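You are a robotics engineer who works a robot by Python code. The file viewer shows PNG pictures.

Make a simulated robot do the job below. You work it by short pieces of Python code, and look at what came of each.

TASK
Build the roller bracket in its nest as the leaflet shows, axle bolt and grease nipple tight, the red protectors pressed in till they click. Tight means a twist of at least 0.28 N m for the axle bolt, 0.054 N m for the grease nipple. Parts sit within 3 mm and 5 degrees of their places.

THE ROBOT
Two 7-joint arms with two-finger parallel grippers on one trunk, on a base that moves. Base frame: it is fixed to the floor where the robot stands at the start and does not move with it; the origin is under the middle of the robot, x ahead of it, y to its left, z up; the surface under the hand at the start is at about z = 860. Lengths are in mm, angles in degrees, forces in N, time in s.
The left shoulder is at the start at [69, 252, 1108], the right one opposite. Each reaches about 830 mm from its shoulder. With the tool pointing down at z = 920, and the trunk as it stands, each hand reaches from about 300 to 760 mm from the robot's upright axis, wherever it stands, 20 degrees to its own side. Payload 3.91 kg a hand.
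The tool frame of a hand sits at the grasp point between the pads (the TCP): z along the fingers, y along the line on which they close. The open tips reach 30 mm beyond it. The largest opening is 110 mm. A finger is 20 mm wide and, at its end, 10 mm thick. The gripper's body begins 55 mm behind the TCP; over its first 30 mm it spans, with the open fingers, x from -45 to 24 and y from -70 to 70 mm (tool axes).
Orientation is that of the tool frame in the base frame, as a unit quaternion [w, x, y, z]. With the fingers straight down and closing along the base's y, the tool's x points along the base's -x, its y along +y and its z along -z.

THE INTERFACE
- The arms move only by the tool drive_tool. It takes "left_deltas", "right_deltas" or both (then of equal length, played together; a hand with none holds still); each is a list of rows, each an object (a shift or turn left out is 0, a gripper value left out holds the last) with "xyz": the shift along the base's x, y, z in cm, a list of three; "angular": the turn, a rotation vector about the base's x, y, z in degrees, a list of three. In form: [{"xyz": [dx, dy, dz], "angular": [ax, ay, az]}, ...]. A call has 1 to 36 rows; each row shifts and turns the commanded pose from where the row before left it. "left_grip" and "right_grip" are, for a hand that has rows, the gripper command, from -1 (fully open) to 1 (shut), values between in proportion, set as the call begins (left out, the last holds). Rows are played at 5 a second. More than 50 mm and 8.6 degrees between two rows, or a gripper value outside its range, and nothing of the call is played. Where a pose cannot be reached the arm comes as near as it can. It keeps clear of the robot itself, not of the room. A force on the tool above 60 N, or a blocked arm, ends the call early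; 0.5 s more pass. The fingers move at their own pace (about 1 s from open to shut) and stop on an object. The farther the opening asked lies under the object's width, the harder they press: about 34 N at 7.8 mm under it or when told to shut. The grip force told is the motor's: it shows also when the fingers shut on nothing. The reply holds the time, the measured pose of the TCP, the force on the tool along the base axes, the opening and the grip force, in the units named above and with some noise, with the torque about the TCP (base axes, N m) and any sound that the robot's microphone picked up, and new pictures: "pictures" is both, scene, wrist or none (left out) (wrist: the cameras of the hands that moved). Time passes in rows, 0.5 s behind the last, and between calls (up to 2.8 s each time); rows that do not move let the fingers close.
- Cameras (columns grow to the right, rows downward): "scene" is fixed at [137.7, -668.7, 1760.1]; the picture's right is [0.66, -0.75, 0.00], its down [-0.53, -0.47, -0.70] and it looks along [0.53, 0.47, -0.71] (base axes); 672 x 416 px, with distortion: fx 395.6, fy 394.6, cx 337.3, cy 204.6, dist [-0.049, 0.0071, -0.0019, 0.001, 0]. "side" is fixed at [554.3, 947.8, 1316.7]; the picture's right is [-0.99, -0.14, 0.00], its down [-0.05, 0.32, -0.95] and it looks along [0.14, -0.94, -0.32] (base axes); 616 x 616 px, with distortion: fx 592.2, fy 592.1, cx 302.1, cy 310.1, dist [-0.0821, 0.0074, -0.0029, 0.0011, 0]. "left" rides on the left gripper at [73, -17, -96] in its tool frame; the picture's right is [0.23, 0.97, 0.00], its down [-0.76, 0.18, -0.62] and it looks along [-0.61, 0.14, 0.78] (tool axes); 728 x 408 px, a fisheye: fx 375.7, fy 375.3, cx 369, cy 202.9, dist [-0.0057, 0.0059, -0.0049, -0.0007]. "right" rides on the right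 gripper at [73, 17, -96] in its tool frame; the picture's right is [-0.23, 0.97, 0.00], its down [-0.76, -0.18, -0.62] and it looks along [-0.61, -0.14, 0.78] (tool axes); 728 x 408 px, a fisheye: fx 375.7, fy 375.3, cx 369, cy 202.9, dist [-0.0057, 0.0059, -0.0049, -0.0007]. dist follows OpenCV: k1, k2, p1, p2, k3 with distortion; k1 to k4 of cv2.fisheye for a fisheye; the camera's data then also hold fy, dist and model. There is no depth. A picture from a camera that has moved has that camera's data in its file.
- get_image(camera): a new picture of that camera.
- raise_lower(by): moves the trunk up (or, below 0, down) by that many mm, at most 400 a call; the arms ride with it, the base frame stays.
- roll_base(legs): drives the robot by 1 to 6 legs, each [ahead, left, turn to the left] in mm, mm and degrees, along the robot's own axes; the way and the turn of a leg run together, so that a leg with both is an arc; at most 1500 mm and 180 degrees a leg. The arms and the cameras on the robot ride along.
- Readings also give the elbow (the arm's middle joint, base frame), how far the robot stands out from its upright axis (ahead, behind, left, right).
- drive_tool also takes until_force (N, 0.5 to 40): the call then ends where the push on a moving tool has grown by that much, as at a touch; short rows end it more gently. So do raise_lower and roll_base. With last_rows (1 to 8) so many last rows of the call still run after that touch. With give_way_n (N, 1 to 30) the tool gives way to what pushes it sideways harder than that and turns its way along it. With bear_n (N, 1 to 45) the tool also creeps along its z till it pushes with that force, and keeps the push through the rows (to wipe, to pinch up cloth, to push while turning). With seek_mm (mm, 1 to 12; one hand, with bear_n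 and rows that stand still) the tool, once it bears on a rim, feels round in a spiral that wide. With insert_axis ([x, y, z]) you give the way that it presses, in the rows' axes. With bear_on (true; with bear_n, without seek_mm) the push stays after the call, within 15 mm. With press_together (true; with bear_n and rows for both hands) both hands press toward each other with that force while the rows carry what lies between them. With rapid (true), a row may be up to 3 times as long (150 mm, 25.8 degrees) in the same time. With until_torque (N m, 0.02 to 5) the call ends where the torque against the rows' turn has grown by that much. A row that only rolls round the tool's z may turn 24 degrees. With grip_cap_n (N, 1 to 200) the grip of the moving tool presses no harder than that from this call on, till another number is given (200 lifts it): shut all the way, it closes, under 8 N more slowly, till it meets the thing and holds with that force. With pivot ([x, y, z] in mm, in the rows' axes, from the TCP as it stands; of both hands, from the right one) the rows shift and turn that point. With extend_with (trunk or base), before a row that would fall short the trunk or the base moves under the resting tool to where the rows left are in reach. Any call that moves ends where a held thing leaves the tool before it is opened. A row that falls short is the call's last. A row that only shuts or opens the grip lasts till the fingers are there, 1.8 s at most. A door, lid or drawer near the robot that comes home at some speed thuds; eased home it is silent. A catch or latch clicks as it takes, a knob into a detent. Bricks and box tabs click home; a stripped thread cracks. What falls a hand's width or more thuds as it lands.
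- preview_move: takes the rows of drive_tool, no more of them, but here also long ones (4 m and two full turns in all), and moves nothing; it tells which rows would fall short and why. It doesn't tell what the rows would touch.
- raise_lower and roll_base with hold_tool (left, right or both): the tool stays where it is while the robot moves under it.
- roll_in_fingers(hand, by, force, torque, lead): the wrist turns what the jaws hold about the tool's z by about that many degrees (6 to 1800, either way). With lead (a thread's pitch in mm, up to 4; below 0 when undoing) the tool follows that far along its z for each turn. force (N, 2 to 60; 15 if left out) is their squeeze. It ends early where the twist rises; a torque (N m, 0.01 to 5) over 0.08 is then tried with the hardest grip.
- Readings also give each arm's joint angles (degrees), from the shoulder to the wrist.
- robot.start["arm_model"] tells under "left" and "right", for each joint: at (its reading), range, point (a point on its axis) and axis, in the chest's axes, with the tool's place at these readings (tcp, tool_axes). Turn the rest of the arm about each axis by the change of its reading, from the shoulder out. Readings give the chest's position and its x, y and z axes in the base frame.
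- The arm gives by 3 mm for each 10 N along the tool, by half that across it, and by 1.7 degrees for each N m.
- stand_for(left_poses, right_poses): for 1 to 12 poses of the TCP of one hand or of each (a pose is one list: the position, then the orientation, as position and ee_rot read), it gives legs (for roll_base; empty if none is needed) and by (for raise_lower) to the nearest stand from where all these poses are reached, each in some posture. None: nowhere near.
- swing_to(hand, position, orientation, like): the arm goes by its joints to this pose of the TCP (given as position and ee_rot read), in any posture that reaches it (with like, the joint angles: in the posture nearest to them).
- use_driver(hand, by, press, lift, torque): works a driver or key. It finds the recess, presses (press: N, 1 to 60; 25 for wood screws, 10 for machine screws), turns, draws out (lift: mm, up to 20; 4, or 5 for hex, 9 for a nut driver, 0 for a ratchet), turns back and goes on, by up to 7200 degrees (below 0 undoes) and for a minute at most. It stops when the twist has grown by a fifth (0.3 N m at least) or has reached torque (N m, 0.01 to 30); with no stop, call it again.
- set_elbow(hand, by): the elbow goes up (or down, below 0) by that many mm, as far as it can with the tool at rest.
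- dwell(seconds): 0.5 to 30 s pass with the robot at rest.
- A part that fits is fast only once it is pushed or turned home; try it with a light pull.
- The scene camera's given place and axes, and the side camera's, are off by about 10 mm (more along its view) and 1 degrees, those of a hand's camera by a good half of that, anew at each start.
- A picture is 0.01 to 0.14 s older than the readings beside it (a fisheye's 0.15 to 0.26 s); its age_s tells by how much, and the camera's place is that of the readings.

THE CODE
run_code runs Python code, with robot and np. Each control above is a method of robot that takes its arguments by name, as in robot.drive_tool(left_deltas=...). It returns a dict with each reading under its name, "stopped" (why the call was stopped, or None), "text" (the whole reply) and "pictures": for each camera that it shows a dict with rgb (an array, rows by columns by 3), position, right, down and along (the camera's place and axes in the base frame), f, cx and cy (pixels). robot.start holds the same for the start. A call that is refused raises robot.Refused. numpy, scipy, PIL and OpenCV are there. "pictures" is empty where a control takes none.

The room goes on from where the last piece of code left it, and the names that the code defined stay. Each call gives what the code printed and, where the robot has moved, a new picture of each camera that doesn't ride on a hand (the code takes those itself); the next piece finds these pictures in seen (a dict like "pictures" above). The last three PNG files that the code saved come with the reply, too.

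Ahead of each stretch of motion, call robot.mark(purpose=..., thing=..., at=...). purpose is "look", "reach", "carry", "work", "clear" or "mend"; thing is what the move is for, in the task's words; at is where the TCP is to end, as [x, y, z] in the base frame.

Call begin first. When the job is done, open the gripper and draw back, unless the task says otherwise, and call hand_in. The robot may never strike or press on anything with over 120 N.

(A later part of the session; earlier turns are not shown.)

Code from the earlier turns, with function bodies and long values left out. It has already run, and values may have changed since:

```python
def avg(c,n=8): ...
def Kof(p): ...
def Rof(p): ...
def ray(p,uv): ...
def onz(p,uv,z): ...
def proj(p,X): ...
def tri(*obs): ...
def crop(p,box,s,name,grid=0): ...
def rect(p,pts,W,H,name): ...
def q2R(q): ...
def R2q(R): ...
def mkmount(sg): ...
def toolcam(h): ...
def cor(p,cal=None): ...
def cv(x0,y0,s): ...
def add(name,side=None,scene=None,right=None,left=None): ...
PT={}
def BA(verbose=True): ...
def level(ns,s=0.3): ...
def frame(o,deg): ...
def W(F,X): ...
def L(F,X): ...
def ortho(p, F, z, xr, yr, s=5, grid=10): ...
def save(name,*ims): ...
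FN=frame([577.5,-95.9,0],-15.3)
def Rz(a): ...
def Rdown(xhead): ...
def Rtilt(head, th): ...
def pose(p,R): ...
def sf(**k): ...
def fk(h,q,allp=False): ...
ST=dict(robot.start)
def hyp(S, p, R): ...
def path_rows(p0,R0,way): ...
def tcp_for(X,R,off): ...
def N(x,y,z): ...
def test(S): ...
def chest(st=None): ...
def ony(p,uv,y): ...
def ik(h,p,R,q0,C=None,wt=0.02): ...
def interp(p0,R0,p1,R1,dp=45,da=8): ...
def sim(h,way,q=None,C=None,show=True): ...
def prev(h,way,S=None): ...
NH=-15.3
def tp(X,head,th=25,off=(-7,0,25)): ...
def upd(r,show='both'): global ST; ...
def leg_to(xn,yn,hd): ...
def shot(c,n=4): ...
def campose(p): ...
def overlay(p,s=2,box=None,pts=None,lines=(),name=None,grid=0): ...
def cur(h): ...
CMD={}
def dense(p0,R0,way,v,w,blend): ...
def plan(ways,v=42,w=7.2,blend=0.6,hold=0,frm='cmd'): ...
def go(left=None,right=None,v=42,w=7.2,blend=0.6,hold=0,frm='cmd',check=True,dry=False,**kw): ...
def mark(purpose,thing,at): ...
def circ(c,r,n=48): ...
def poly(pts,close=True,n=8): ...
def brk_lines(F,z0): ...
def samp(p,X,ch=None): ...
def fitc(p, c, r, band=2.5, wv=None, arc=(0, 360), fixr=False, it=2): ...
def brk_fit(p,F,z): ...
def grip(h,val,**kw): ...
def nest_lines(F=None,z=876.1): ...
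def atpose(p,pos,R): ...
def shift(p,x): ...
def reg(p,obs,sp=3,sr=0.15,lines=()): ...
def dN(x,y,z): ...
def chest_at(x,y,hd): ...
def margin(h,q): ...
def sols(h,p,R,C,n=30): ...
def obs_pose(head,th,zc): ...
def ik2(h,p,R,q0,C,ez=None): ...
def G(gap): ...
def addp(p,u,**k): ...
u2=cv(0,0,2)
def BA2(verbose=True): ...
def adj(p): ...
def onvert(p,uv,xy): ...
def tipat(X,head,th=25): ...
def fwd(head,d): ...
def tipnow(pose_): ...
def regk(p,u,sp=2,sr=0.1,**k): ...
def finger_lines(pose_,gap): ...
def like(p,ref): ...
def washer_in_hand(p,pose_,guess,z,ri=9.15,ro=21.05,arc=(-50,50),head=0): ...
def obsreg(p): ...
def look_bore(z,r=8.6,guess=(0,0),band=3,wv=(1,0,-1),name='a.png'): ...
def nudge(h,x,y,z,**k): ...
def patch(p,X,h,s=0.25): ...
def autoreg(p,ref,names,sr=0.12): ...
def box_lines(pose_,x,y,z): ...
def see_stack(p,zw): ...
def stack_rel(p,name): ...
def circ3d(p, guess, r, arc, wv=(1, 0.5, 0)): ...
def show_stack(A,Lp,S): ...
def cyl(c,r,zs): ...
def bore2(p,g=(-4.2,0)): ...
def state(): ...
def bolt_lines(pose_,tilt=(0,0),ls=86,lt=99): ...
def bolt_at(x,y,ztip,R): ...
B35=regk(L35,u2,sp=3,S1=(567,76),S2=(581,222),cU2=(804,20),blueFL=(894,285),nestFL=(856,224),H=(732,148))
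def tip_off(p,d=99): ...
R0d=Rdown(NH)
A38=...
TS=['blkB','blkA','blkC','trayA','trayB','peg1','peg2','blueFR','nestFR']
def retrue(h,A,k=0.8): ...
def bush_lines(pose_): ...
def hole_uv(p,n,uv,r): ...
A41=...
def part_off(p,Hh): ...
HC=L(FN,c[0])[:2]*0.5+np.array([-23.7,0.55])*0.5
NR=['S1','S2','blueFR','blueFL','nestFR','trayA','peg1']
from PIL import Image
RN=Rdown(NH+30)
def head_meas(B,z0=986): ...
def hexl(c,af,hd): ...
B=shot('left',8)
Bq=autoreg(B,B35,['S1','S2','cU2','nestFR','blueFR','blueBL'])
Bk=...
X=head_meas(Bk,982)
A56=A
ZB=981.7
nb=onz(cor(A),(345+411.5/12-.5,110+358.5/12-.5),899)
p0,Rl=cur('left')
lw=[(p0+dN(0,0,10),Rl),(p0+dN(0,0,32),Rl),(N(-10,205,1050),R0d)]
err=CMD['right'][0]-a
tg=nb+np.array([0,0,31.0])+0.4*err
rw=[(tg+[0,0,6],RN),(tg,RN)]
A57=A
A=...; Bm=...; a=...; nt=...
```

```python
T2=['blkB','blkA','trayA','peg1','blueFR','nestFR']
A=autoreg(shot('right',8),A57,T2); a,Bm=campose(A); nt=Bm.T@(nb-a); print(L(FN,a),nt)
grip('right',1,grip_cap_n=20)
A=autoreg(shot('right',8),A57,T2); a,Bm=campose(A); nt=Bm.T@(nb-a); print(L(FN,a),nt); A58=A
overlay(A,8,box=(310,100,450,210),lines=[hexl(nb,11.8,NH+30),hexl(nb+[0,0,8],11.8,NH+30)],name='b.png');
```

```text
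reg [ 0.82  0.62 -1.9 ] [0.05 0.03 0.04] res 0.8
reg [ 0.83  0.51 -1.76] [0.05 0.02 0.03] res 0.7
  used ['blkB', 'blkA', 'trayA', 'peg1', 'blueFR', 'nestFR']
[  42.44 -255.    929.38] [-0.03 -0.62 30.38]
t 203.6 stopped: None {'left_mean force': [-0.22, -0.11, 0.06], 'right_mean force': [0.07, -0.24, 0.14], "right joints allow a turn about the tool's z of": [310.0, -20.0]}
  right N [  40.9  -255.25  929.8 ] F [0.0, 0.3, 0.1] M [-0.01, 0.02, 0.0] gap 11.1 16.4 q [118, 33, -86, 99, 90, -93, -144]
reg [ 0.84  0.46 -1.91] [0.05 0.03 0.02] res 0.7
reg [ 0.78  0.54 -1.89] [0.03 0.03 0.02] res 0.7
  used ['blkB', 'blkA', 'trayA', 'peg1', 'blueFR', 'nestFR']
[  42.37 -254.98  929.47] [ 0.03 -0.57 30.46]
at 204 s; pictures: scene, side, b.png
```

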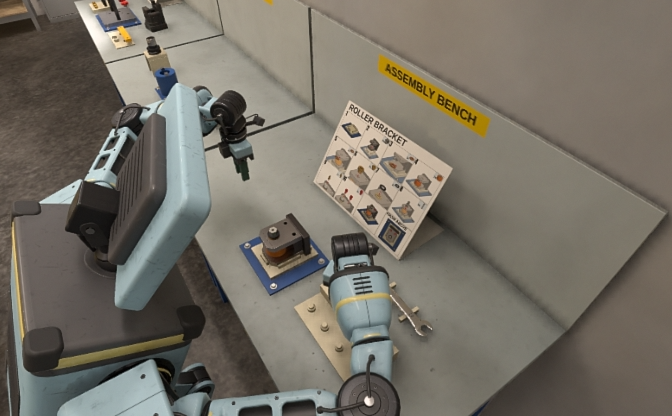

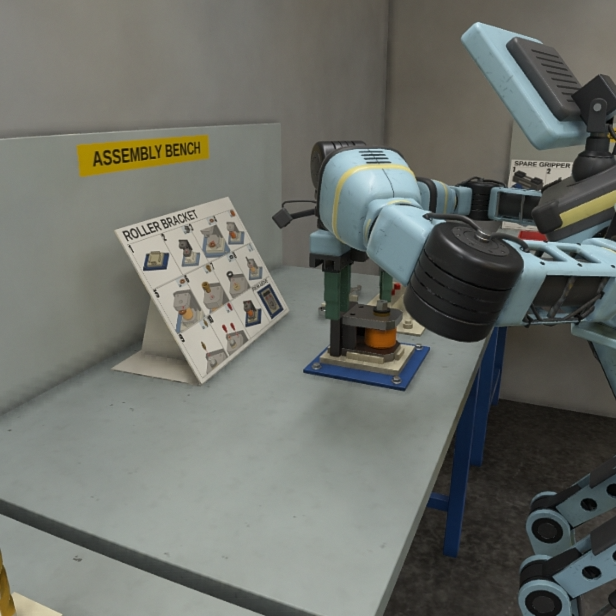

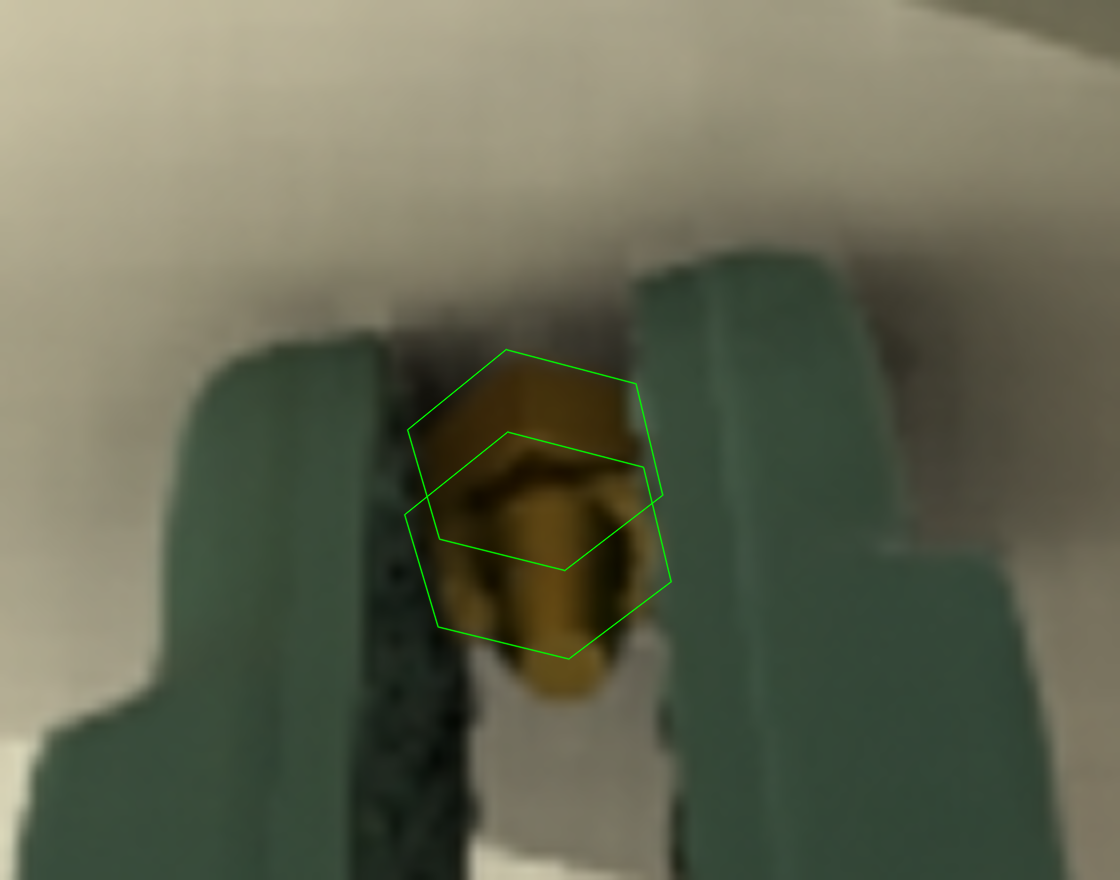

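```python
NHd=np.array([-0.2,0,30.4])
mark('carry','grease nipple',N(-23.4,0.8,ZB+36))
p0=CMD['right'][0]
go(right=[(p0+dN(0,0,14),RN),(p0+dN(0,2,55),RN),(N(15,-150,1040),RN),(N(-22,-14,1046),RN),(N(-23.6,0.9,1037),RN),(N(-23.6,0.9,ZB+30.4+16),RN)],hold=5,v=36)
A=shot('right',8); overlay(A,2,pts=list(PT),name='a.png')
A=autoreg(A,A41,NR); part_off(A,NHd); A59=A
a,Bm=campose(A)
overlay(A,8,box=(310,80,450,210),lines=[hexl(a+Bm@NHd,11.8,NH+30),circ(N(HC[0],HC[1],ZB),3),hexl(N(HC[0],HC[1],ZB),19,NH-69)],name='b.png')
B=shot('left',8); u=proj(cor(B),N(HC[0],HC[1],ZB)); print(u); u=np.round(u).astype(int)
S=shot('side',8)
Image.fromarray(np.hstack([crop(B,(u[0]-40,u[1]-40,u[0]+40,u[1]+40),9),crop(S,(362,275,402,315),18)])).save('c.png')
```

```text
t 207.2 stopped: None {'left_mean force': [-0.1, 0.23, 0.04], 'right_mean force': [0.04, -0.28, -0.13], "right joints allow a turn about the tool's z of": [310.0, -40.0]}
  right N [ -23.59    2.46 1027.7 ] F [0.1, 0.7, 0.0] M [0.01, 0.0, 0.03] gap 11.0 20.4 q [130, -7, -82, 76, 98, -99, -126]
   n 17 off [ 0.01  1.56 -0.4 ] [ 0.15 -0.06 -0.11]
reg [0.78 0.03 0.3 ] [-0.13 -0.03  0.12] res 1.1
reg [0.88 0.08 0.23] [-0.12 -0.01  0.13] res 1.1
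  used ['S1', 'blueFR', 'blueFL', 'trayA']
  part [ -0.22   1.68 996.53]
[649.74 200.33]
Traceback (most recent call last):
  File "code97", line 11, in <module>
    Image.fromarray(np.hstack([crop(B,(u[0]-40,u[1]-40,u[0]+40,u[1]+40),9),crop(S,(362,275,402,315),18)])).save('c.png')
                               ~~~~^^^^^^^^^^^^^^^^^^^^^^^^^^^^^^^^^^^^^^^
TypeError: crop() missing 1 required positional argument: 'name'
at 207 s; pictures: scene, side, a.png, b.png
```

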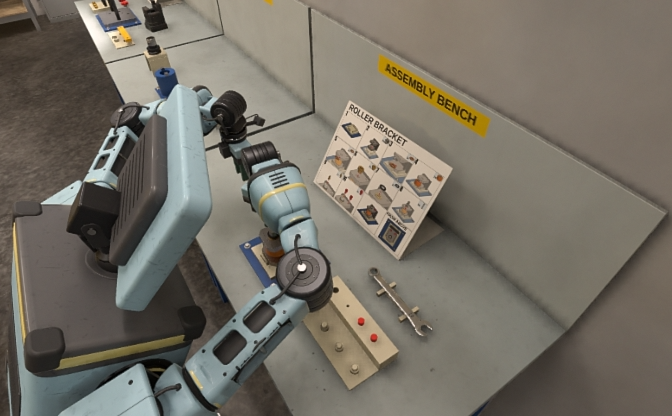

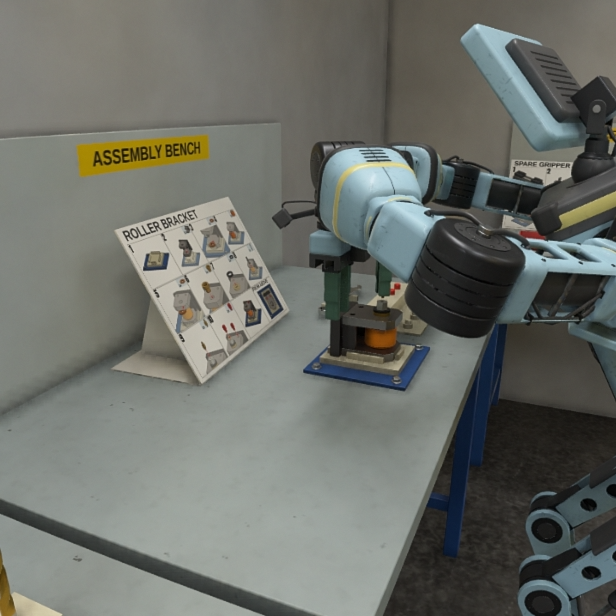

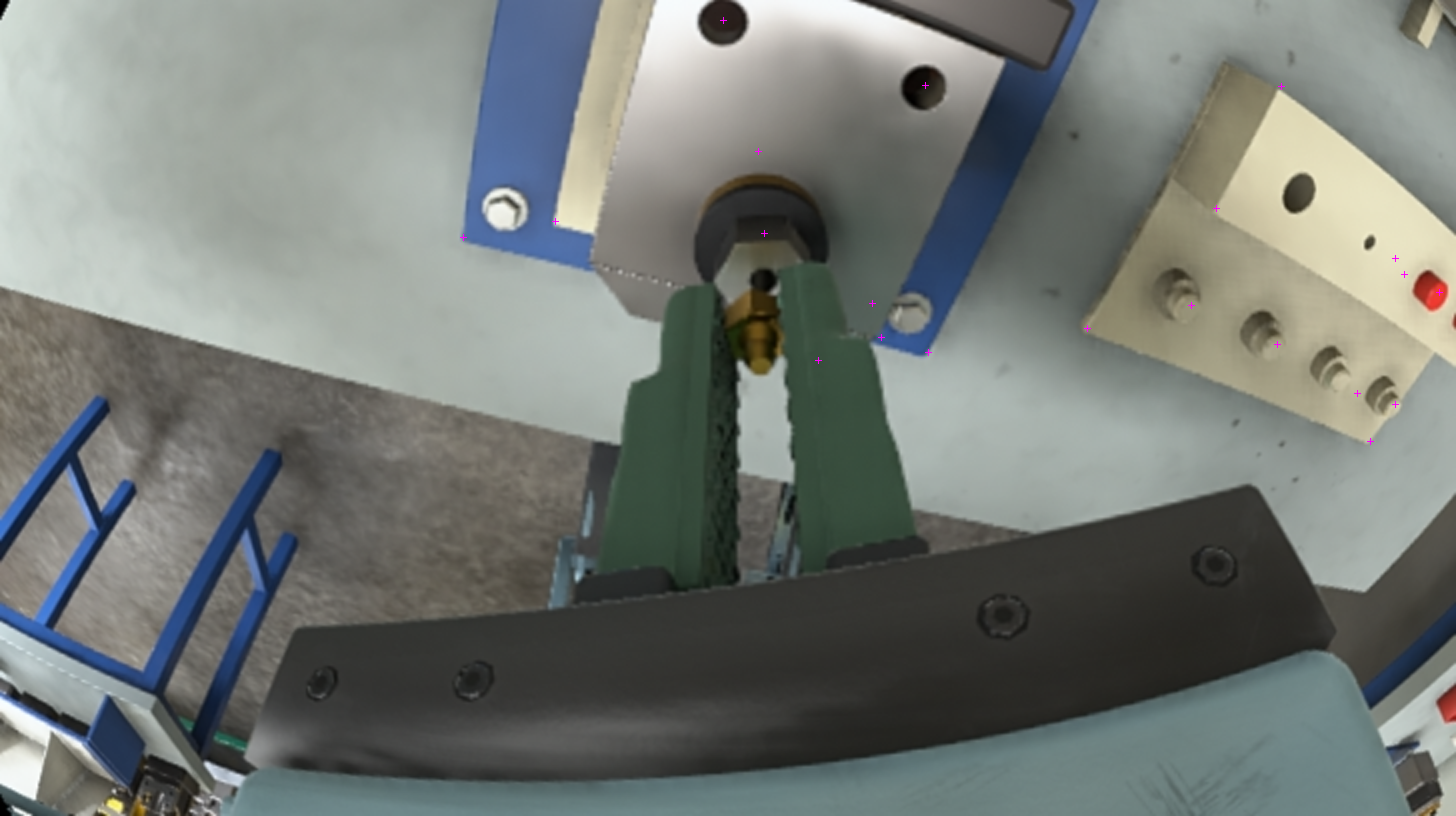

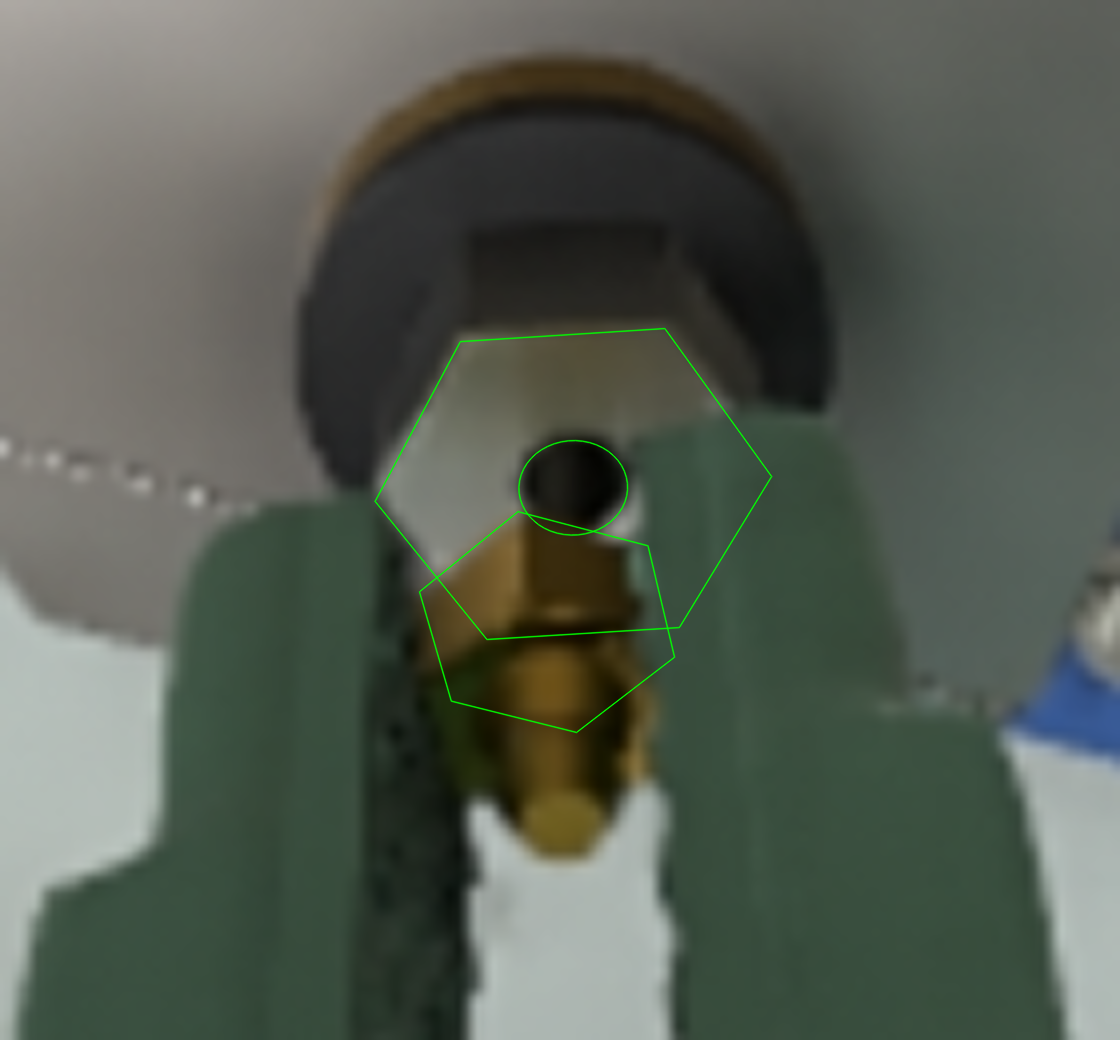

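```python
def sideviews(X,name='c.png',w=40):
    B=shot('left',8); u=np.round(proj(cor(B),X)).astype(int); S=shot('side',8); v=np.round(proj(cor(S),X)).astype(int)
    u[0]=min(u[0],728-w); h=w//2; s=720//(2*w)
    Image.fromarray(np.hstack([crop(B,(u[0]-w,u[1]-w,u[0]+w,u[1]+w),s,None),crop(S,(v[0]-h,v[1]-h,v[0]+h,v[1]+h),2*s,None)])).save(name); return B,S
B,S=sideviews(N(HC[0],HC[1],ZB))
c=fitc(A,N(HC[0],HC[1],ZB),3.0,1.5,wv=[1,1,1],arc=(-60,130)); print(L(FN,c[0]),c[1:]); HB=L(FN,c[0])
```

```text
[-23.06   0.93 981.7 ] (2.89, 0.06, 48)
at 207 s; pictures: c.png
```

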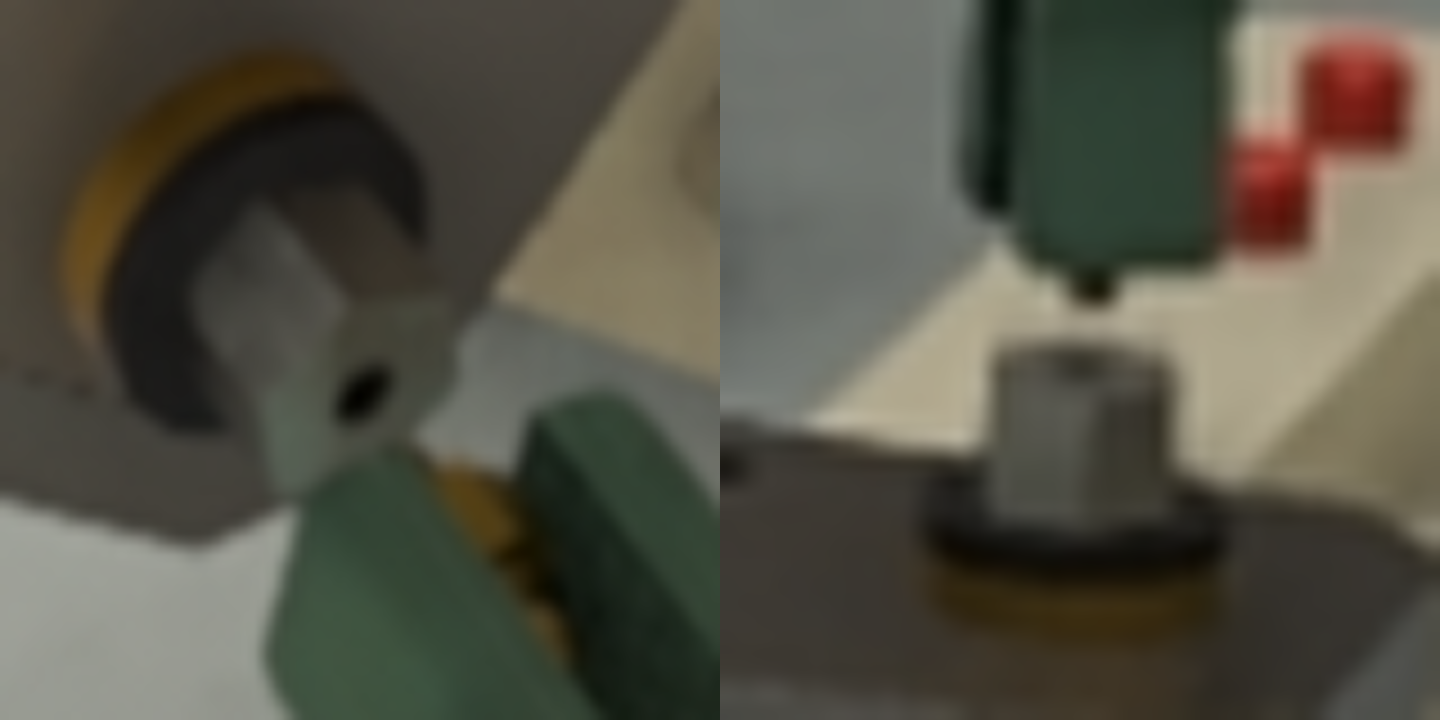

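```python
S=shot('side',16); g=S['rgb'].astype(float).mean(2); v=proj(cor(S),N(HC[0],HC[1],ZB)); print(v)
v0=np.round(v).astype(int)
np.set_printoptions(linewidth=200)
print(np.arange(v0[0]-10,v0[0]+11))
for y in range(v0[1]-8,v0[1]+12): print(y,np.round(g[y,v0[0]-10:v0[0]+11]).astype(int))
print(proj(cor(S),N(HC[0],HC[1],ZB+9)),proj(cor(S),N(HC[0],HC[1],ZB-3)),proj(cor(S),N(HC[0],HC[1],ZB)+[1,0,0]))
```

```text
[382.43 301.15]
[372 373 374 375 376 377 378 379 380 381 382 383 384 385 386 387 388 389 390 391 392]
293 [112 113 114 115 106  94  68  51  54  56  55  55  54  53  53  53  51  52  57  51  48]
294 [112 113 113 114 115 127  79  47  49  53  53  52  50  48  47  47  45  50  71  66  65]
295 [112 113 113 115 133 159 123  66  51  47  47  45  48  50  49  48  49  80 127 124 123]
296 [113 113 119 135 157 165 158 129 115  62  28  35  97 122 122 122 122 139 159 159 158]
297 [113 119 142 159 162 161 158 159 159  96  44  56 141 163 162 163 163 160 160 158 157]
298 [120 141 161 162 162 158 155 157 160 142 134 140 162 161 157 159 161 160 158 158 158]
299 [141 161 163 163 164 150 145 144 143 135 141 141 151 152 149 157 161 160 159 158 159]
300 [162 163 162 164 161 117 101  90  79  72  73  84 100 117 125 151 161 161 161 161 162]
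301 [162 162 163 165 155  85  78  79  69  53  51  66  77  79  83 130 161 161 161 161 161]
302 [161 162 164 166 158  85  80  82  79  73  71  71  76  72  68 115 158 161 160 160 161]
303 [162 163 164 166 149  85  82  85  84  85  78  59  57  53  54 116 160 160 158 158 161]
304 [165 166 165 165 140  83  81  83  84  84  73  53  52  50  53 119 157 155 154 157 161]
305 [145 150 157 159 120  81  79  81  82  82  67  53  54  51  53 117 150 148 153 156 145]
306 [ 62  63  63  74  65  77  77  78  77  77  66  53  54  52  55 106 140 145 150 143 122]
307 [ 53  46  34  32  46  74  74  74  74  74  62  54  54  54  52  66  90 117 130 116 110]
308 [54 41 34 33 47 72 73 73 72 72 61 55 56 56 54 39 35 54 71 70 72]
309 [51 37 32 33 38 62 69 72 72 71 61 57 57 57 53 38 31 31 43 50 48]
310 [50 30 17 21 26 34 35 38 43 49 48 41 33 26 28 29 29 24 42 51 50]
311 [51 36 15 10 11 13 17 19 23 23 22 20 18 16 18 15 11 17 42 50 50]
312 [52 46 31 19 16 16 15 14 13 13 13 13 13 13 14 15 16 29 49 50 49]
[382.65 296.44] [382.36 302.72] [381.88 301.13]
at 207 s; pictures: none, as the robot has not moved
```

```python
NT=NHd+np.array([-0.2,0,8.0])
def nip_off(A):
    a,Bm=campose(A); X=L(FN,a+Bm@NT)-HB; print('  nipple tip',X); return X
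NRn=['S1','blueFR','blueFL','trayA','blkA','blkB']
nip_off(A59)
nudge('right',0.8,-0.8,-4.5,v=2.5,hold=4)
A=autoreg(shot('right',8),A59,NRn); nip_off(A); sideviews(N(HC[0],HC[1],ZB));
```

```text
nipple tip [-0.8   1.4   6.83]
t 208.5 stopped: None {'left_mean force': [-0.17, 0.17, -0.08], 'right_mean force': [-0.05, -0.12, 0.15], "right joints allow a turn about the tool's z of": [310.0, -40.0]}
  right N [ -24.44    0.67 1022.5 ] F [0.8, -0.5, 1.0] M [-0.01, 0.0, -0.02] gap 11.0 20.0 q [129, -7, -82, 76, 98, -99, -126]
   n 6 off [-1.64  0.57 -1.1 ] [ 0.15 -0.06 -0.11]
reg [0.32 0.5  0.26] [ 0.07 -0.03  0.01] res 3.9
reg [0.31 0.56 0.36] [ 0.06 -0.05  0.  ] res 3.3
  used ['S1', 'blueFR', 'blueFL', 'trayA', 'blkA', 'blkB']
  nipple tip [-0.33  0.43  1.74]
at 209 s; pictures: scene, side, c.png
```

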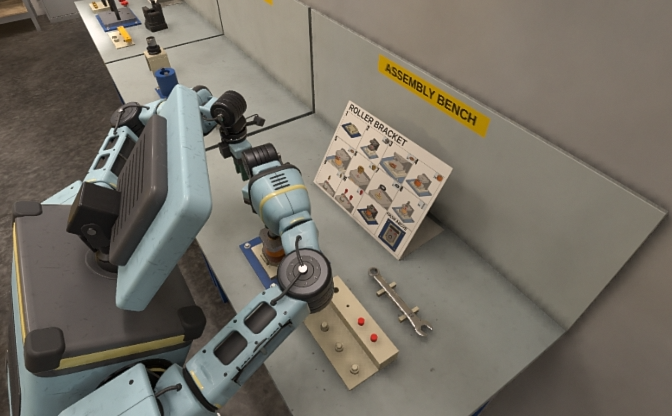

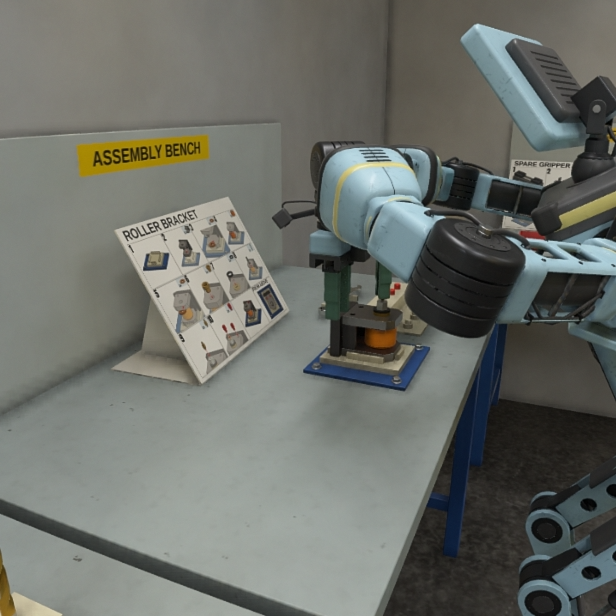

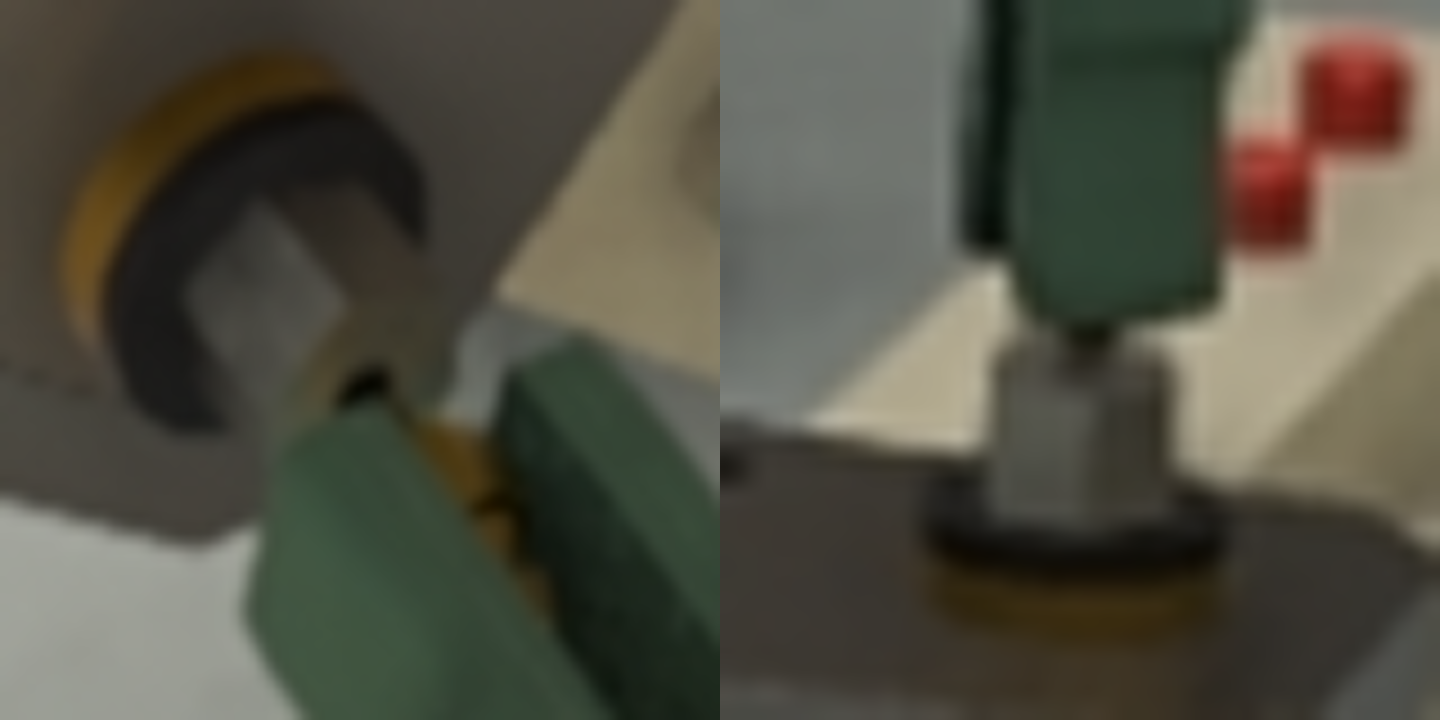

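```python
NRn=['S1','blueFR','blueFL','trayA']
A=autoreg(shot('right',8),A59,NRn); nip_off(A)
nudge('right',0.5,-0.3,-8,v=1.6,hold=2,until_force=4)
A=autoreg(shot('right',8),A59,NRn); nip_off(A); sideviews(N(HC[0],HC[1],ZB)); a,Bm=campose(A); A60=A
overlay(A,8,box=(310,80,450,210),lines=[hexl(a+Bm@NHd,11.8,NH+30),hexl(N(*HB),19,NH-69)],name='b.png');
```

```text
reg [ 0.3   0.03 -0.66] [ 0.17  0.02 -0.01] res 2.6
reg [ 0.16  0.14 -0.89] [ 0.14  0.01 -0.01] res 2.3
  used ['S1', 'blueFR', 'blueFL', 'trayA']
  nipple tip [-0.67  0.16  0.57]
t 209.9 stopped: stopped in row 5 (right hand): the force on the tool changed by as much as was asked; the commanded pose now lies on the row's line, as far along as the tool got {"right joints allow a turn about the tool's z of": [300.0, -40.0], 'stopped in row 5 (right hand)': "the force on the tool changed by as much as was asked; the commanded pose now lies on the row's line, as far along as the tool got"}
  right N [ -22.66    0.23 1018.3 ] F [1.6, 0.1, -0.3] M [-0.03, -0.06, -0.03] gap 11.2 19.9 q [129, -6, -83, 77, 98, -98, -126]
   n 8 off [-0.36  0.43  2.7 ] [ 0.15 -0.06 -0.11]
reg [ 0.01 -0.8  -4.67] [0.03 0.04 0.04] res 1.6
reg [ 0.23 -0.71 -4.57] [0.02 0.06 0.03] res 1.6
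  used ['S1', 'blueFR', 'blueFL', 'trayA']
  nipple tip [-0.1  -0.6  -5.46]
at 210 s; pictures: scene, side, c.png, b.png
```

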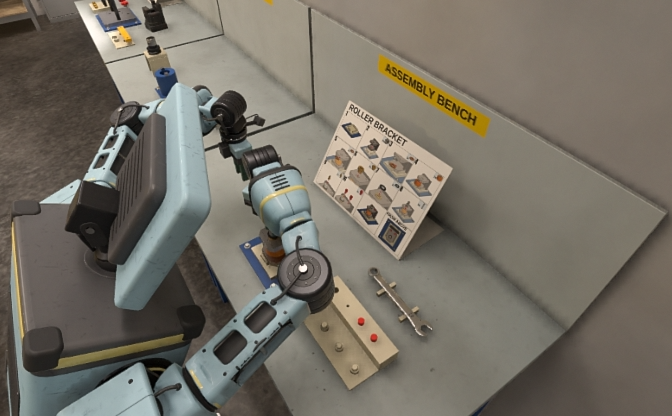

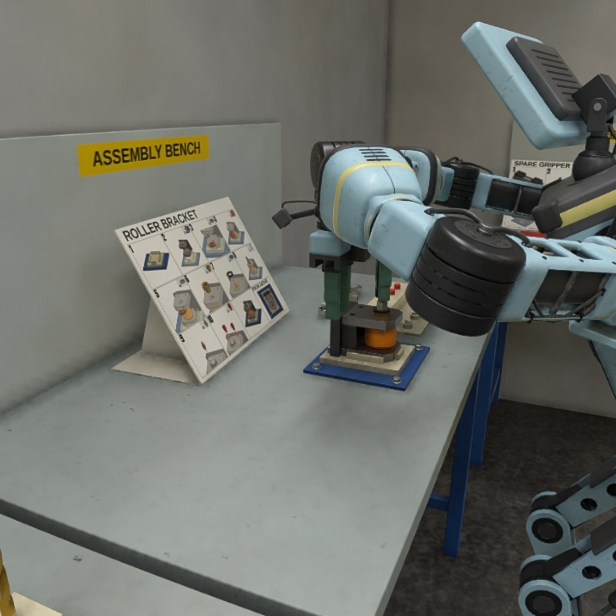

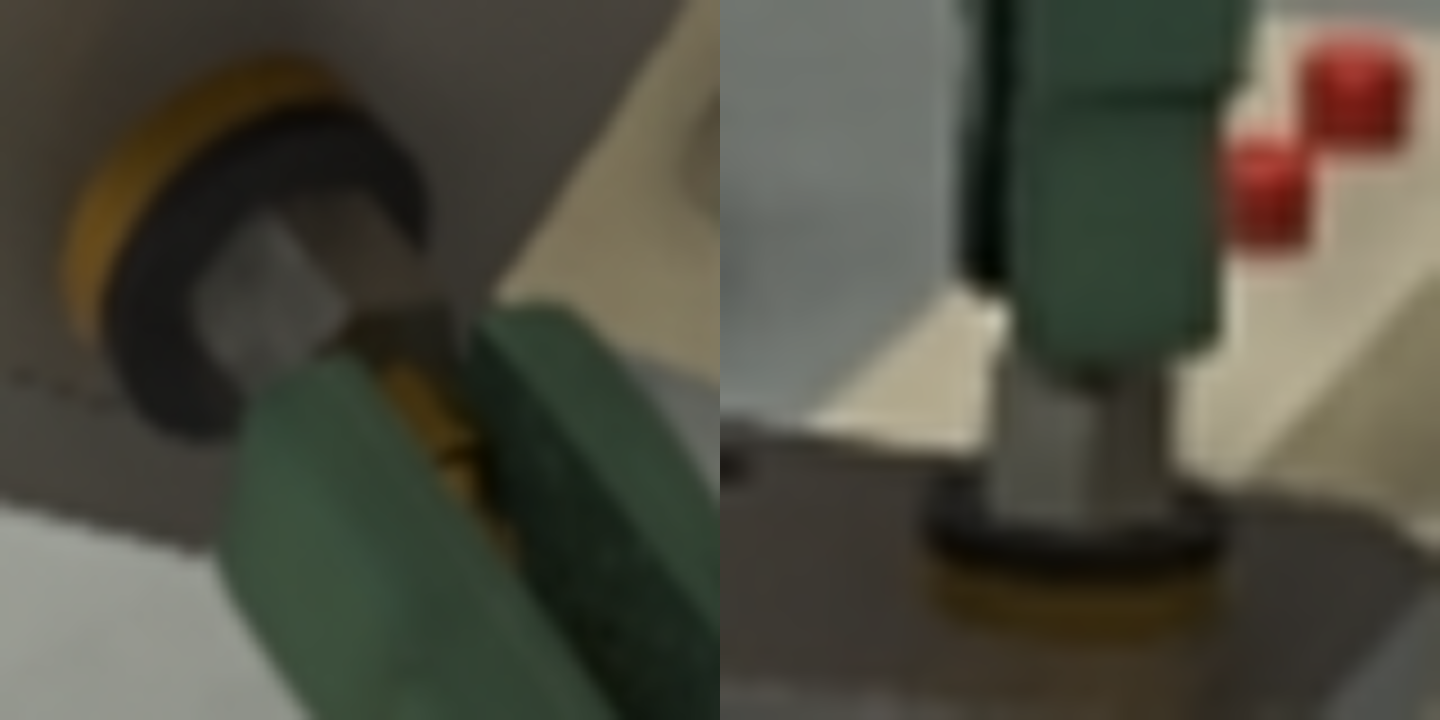

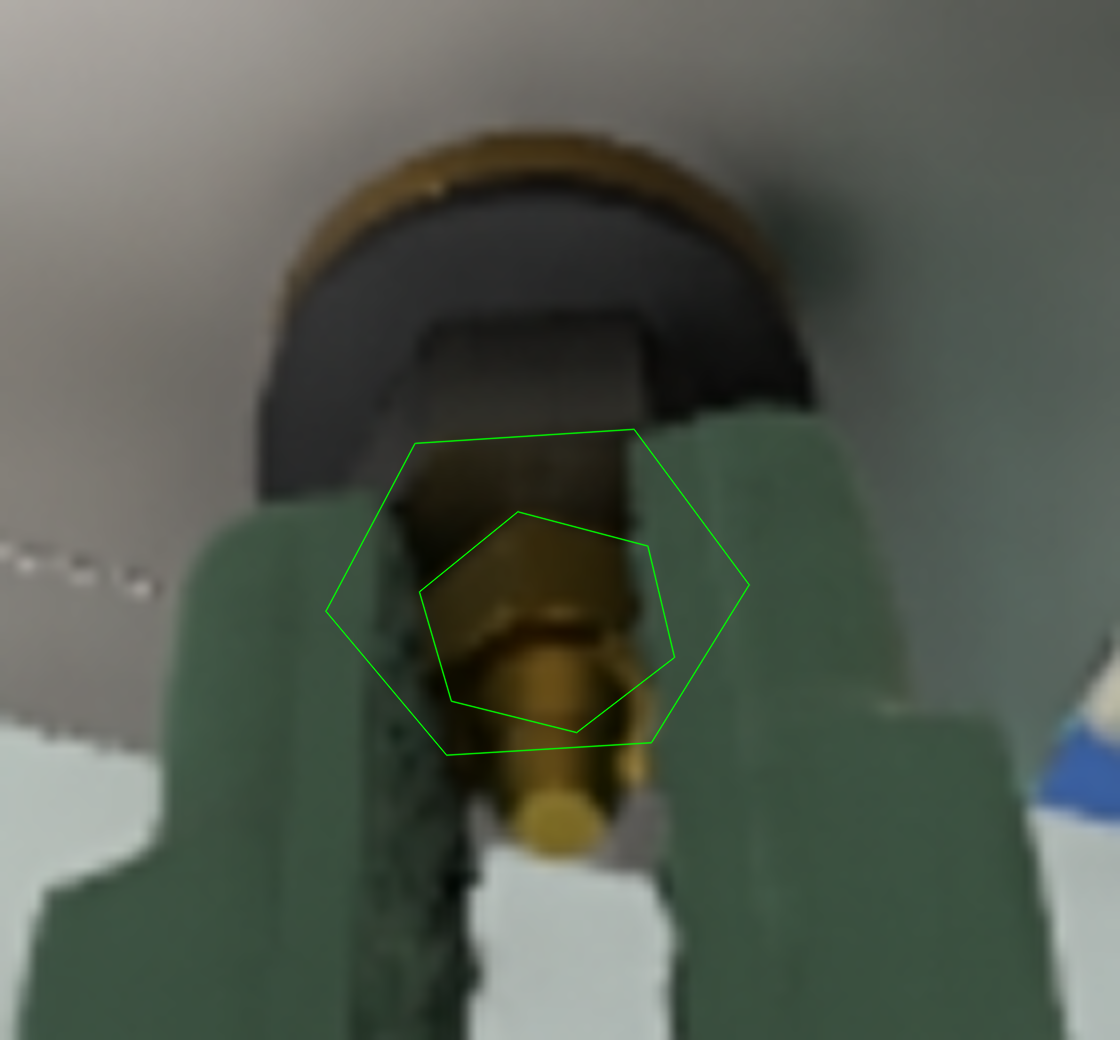

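```python
mark('work','grease nipple',N(-23.2,0.9,ZB+31.5))
rows=[{'xyz':(dN(0.2,0.4,0)/10).tolist(),'angular':[0,0,0]},{'xyz':[0,0,0],'angular':[0,0,-4]},{'xyz':[0,0,0],'angular':[0,0,-12]}]+[{'xyz':[0,0,0],'angular':[0,0,-23.5]}]*11+[{'xyz':[0,0,0]}]*3
print(robot.preview_move(right_deltas=rows)['text'])
r=upd(robot.drive_tool(right_deltas=rows,bear_n=3,until_torque=0.09),'right'); CMD.pop('right',None); print(r['right_elbow'])
A=shot('right',8); overlay(A,2,pts=list(PT),name='a.png'); sideviews(N(HC[0],HC[1],ZB)); crop(A,(310,80,450,210),8,'b.png');
```

```text
every row is in reach
t 214.3 stopped: None {'left_mean force': [-0.15, -0.09, 0.34], 'right_mean force': [-1.67, -2.34, 2.64], "right joints allow a turn about the tool's z of": [20.0, -320.0]}
  right N [ -24.77    1.1  1014.8 ] F [-1.5, -1.1, 2.2] M [-0.01, 0.0, 0.03] gap 11.2 19.8 q [129, -6, -84, 77, 98, -97, 149]
[415.7, -363.5, 1164.0]
at 214 s; pictures: scene, side, a.png, c.png, b.png
```

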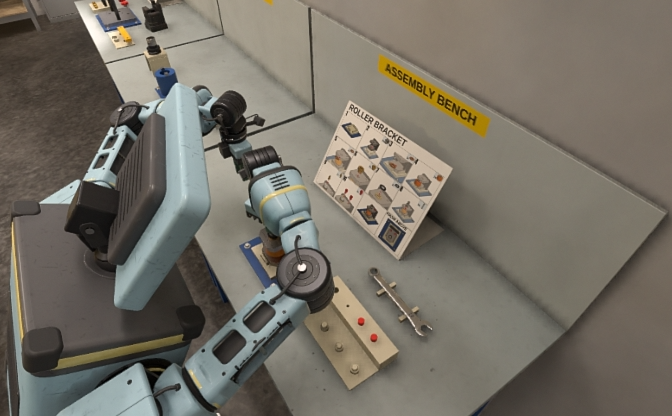

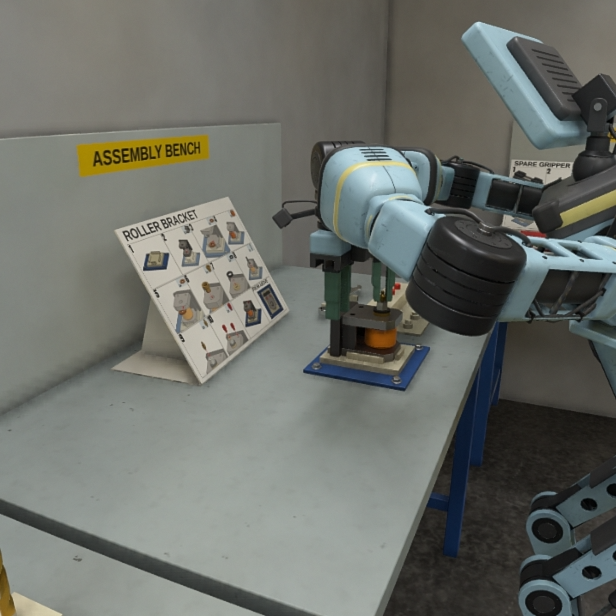

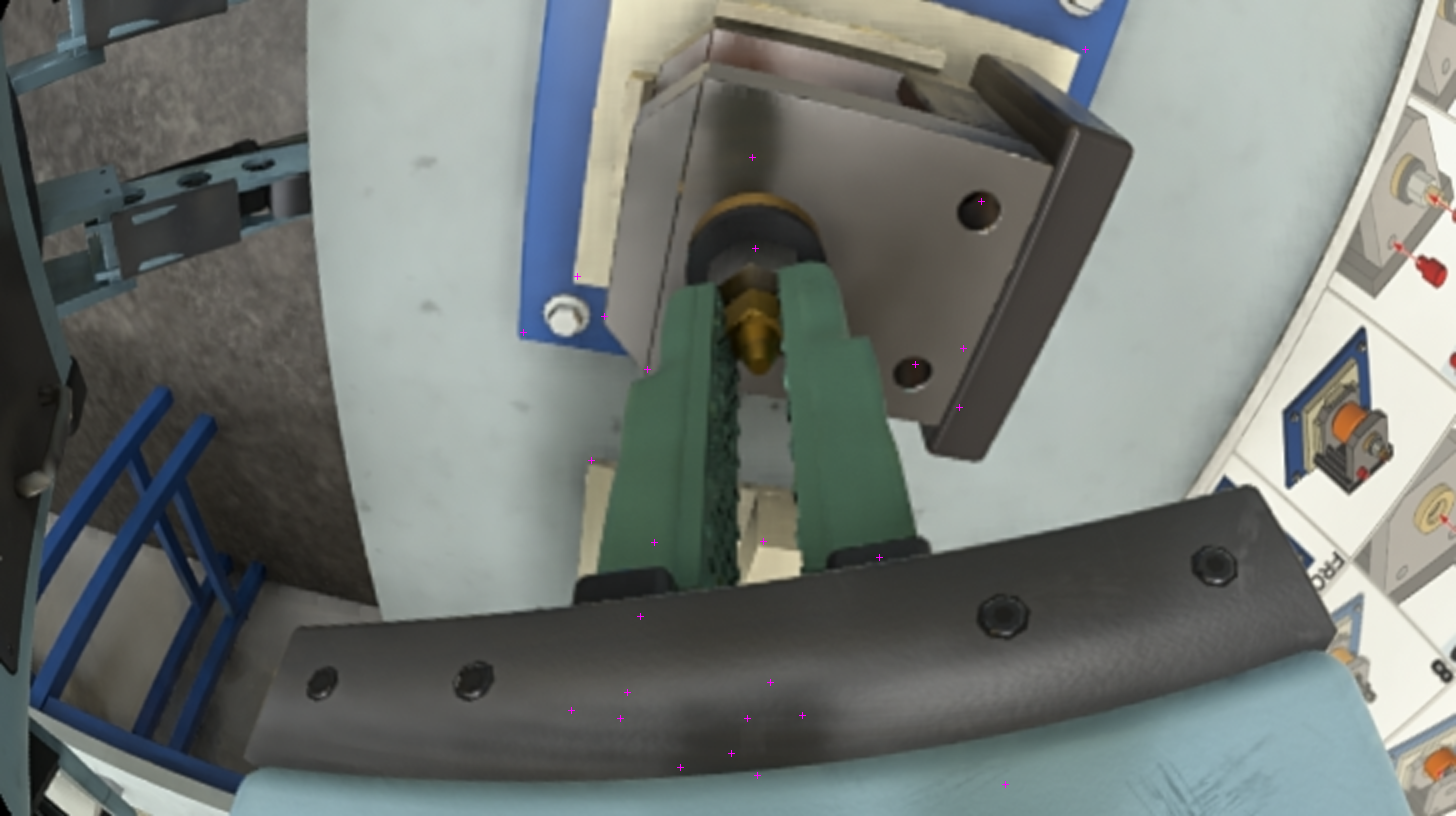

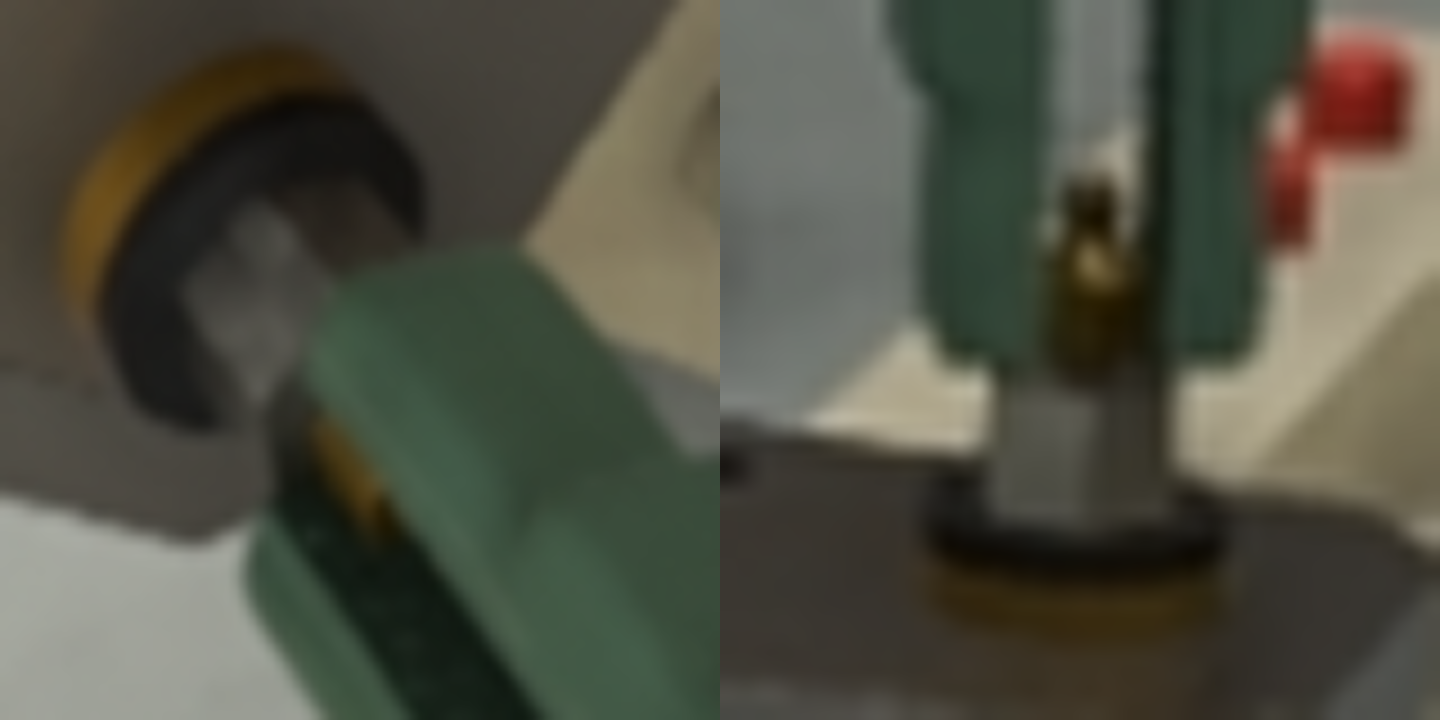

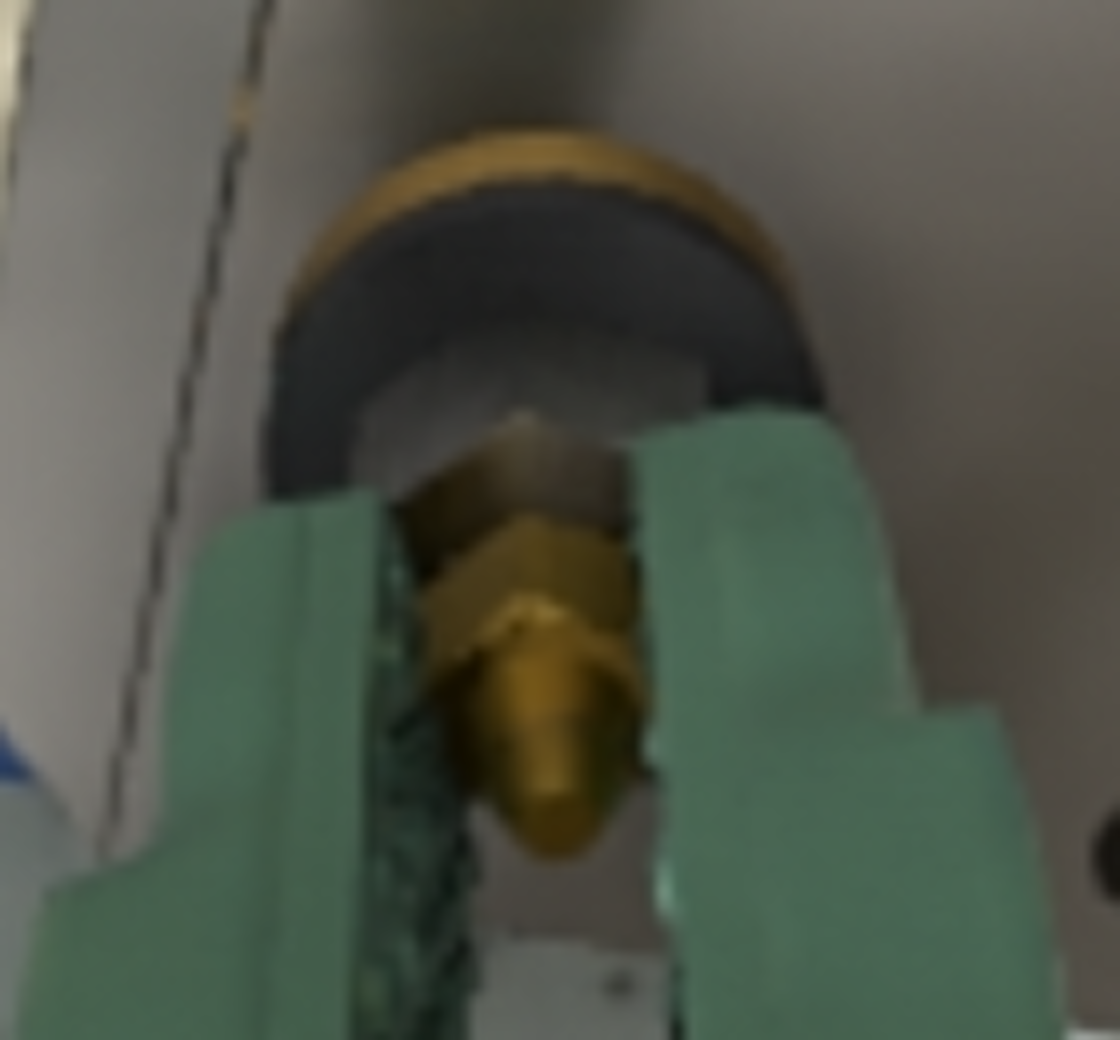

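```python
grip('right',G(21))
rows=[{'xyz':(dN(-0.1,-0.3,1.6)/10).tolist(),'angular':[0,0,8]}]+[{'xyz':[0,0,0],'angular':[0,0,23.2]}]*10+[{'xyz':[0,0,0]}]*3
r=upd(robot.drive_tool(right_deltas=rows),'right')
A=autoreg(shot('right',8),A41,NR); a,Bm=campose(A); print(L(FN,a)-HB); A61=A
sideviews(N(HC[0],HC[1],ZB))
overlay(A,8,box=(310,80,450,210),lines=[hexl(N(*HB),19,NH-69),hexl(N(*HB),11.8,NH-4.5),circ(N(*HB)+[0,0,17],2)],name='b.png');
```

```text
t 215.1 stopped: None {'left_mean force': [-0.03, -0.21, -0.32], 'right_mean force': [-0.79, -0.54, 0.95], "right joints allow a turn about the tool's z of": [20.0, -320.0]}
  right N [ -24.8     1.61 1014.3 ] F [0.2, 0.8, -0.7] M [0.0, 0.01, -0.02] gap 21.1 0.1 q [129, -6, -84, 77, 98, -97, 148]
t 218.0 stopped: None {'left_mean force': [-0.27, -0.14, 0.13], 'right_mean force': [-0.27, -0.05, -0.2], "right joints allow a turn about the tool's z of": [260.0, -80.0]}
  right N [ -24.23    2.91 1016.2 ] F [-0.5, 0.7, 0.0] M [0.0, -0.02, 0.04] gap 21.1 0.1 q [125, -7, -78, 77, 93, -102, -91]
reg [0.49 1.36 0.57] [-0.1  -0.08  0.18] res 1.5
reg [0.59 1.44 0.57] [-0.09 -0.06  0.18] res 1.5
  used ['S2', 'blueFR', 'blueFL', 'nestFR', 'trayA']
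[-1.26  1.54 34.38]
at 218 s; pictures: scene, side, c.png, b.png
```

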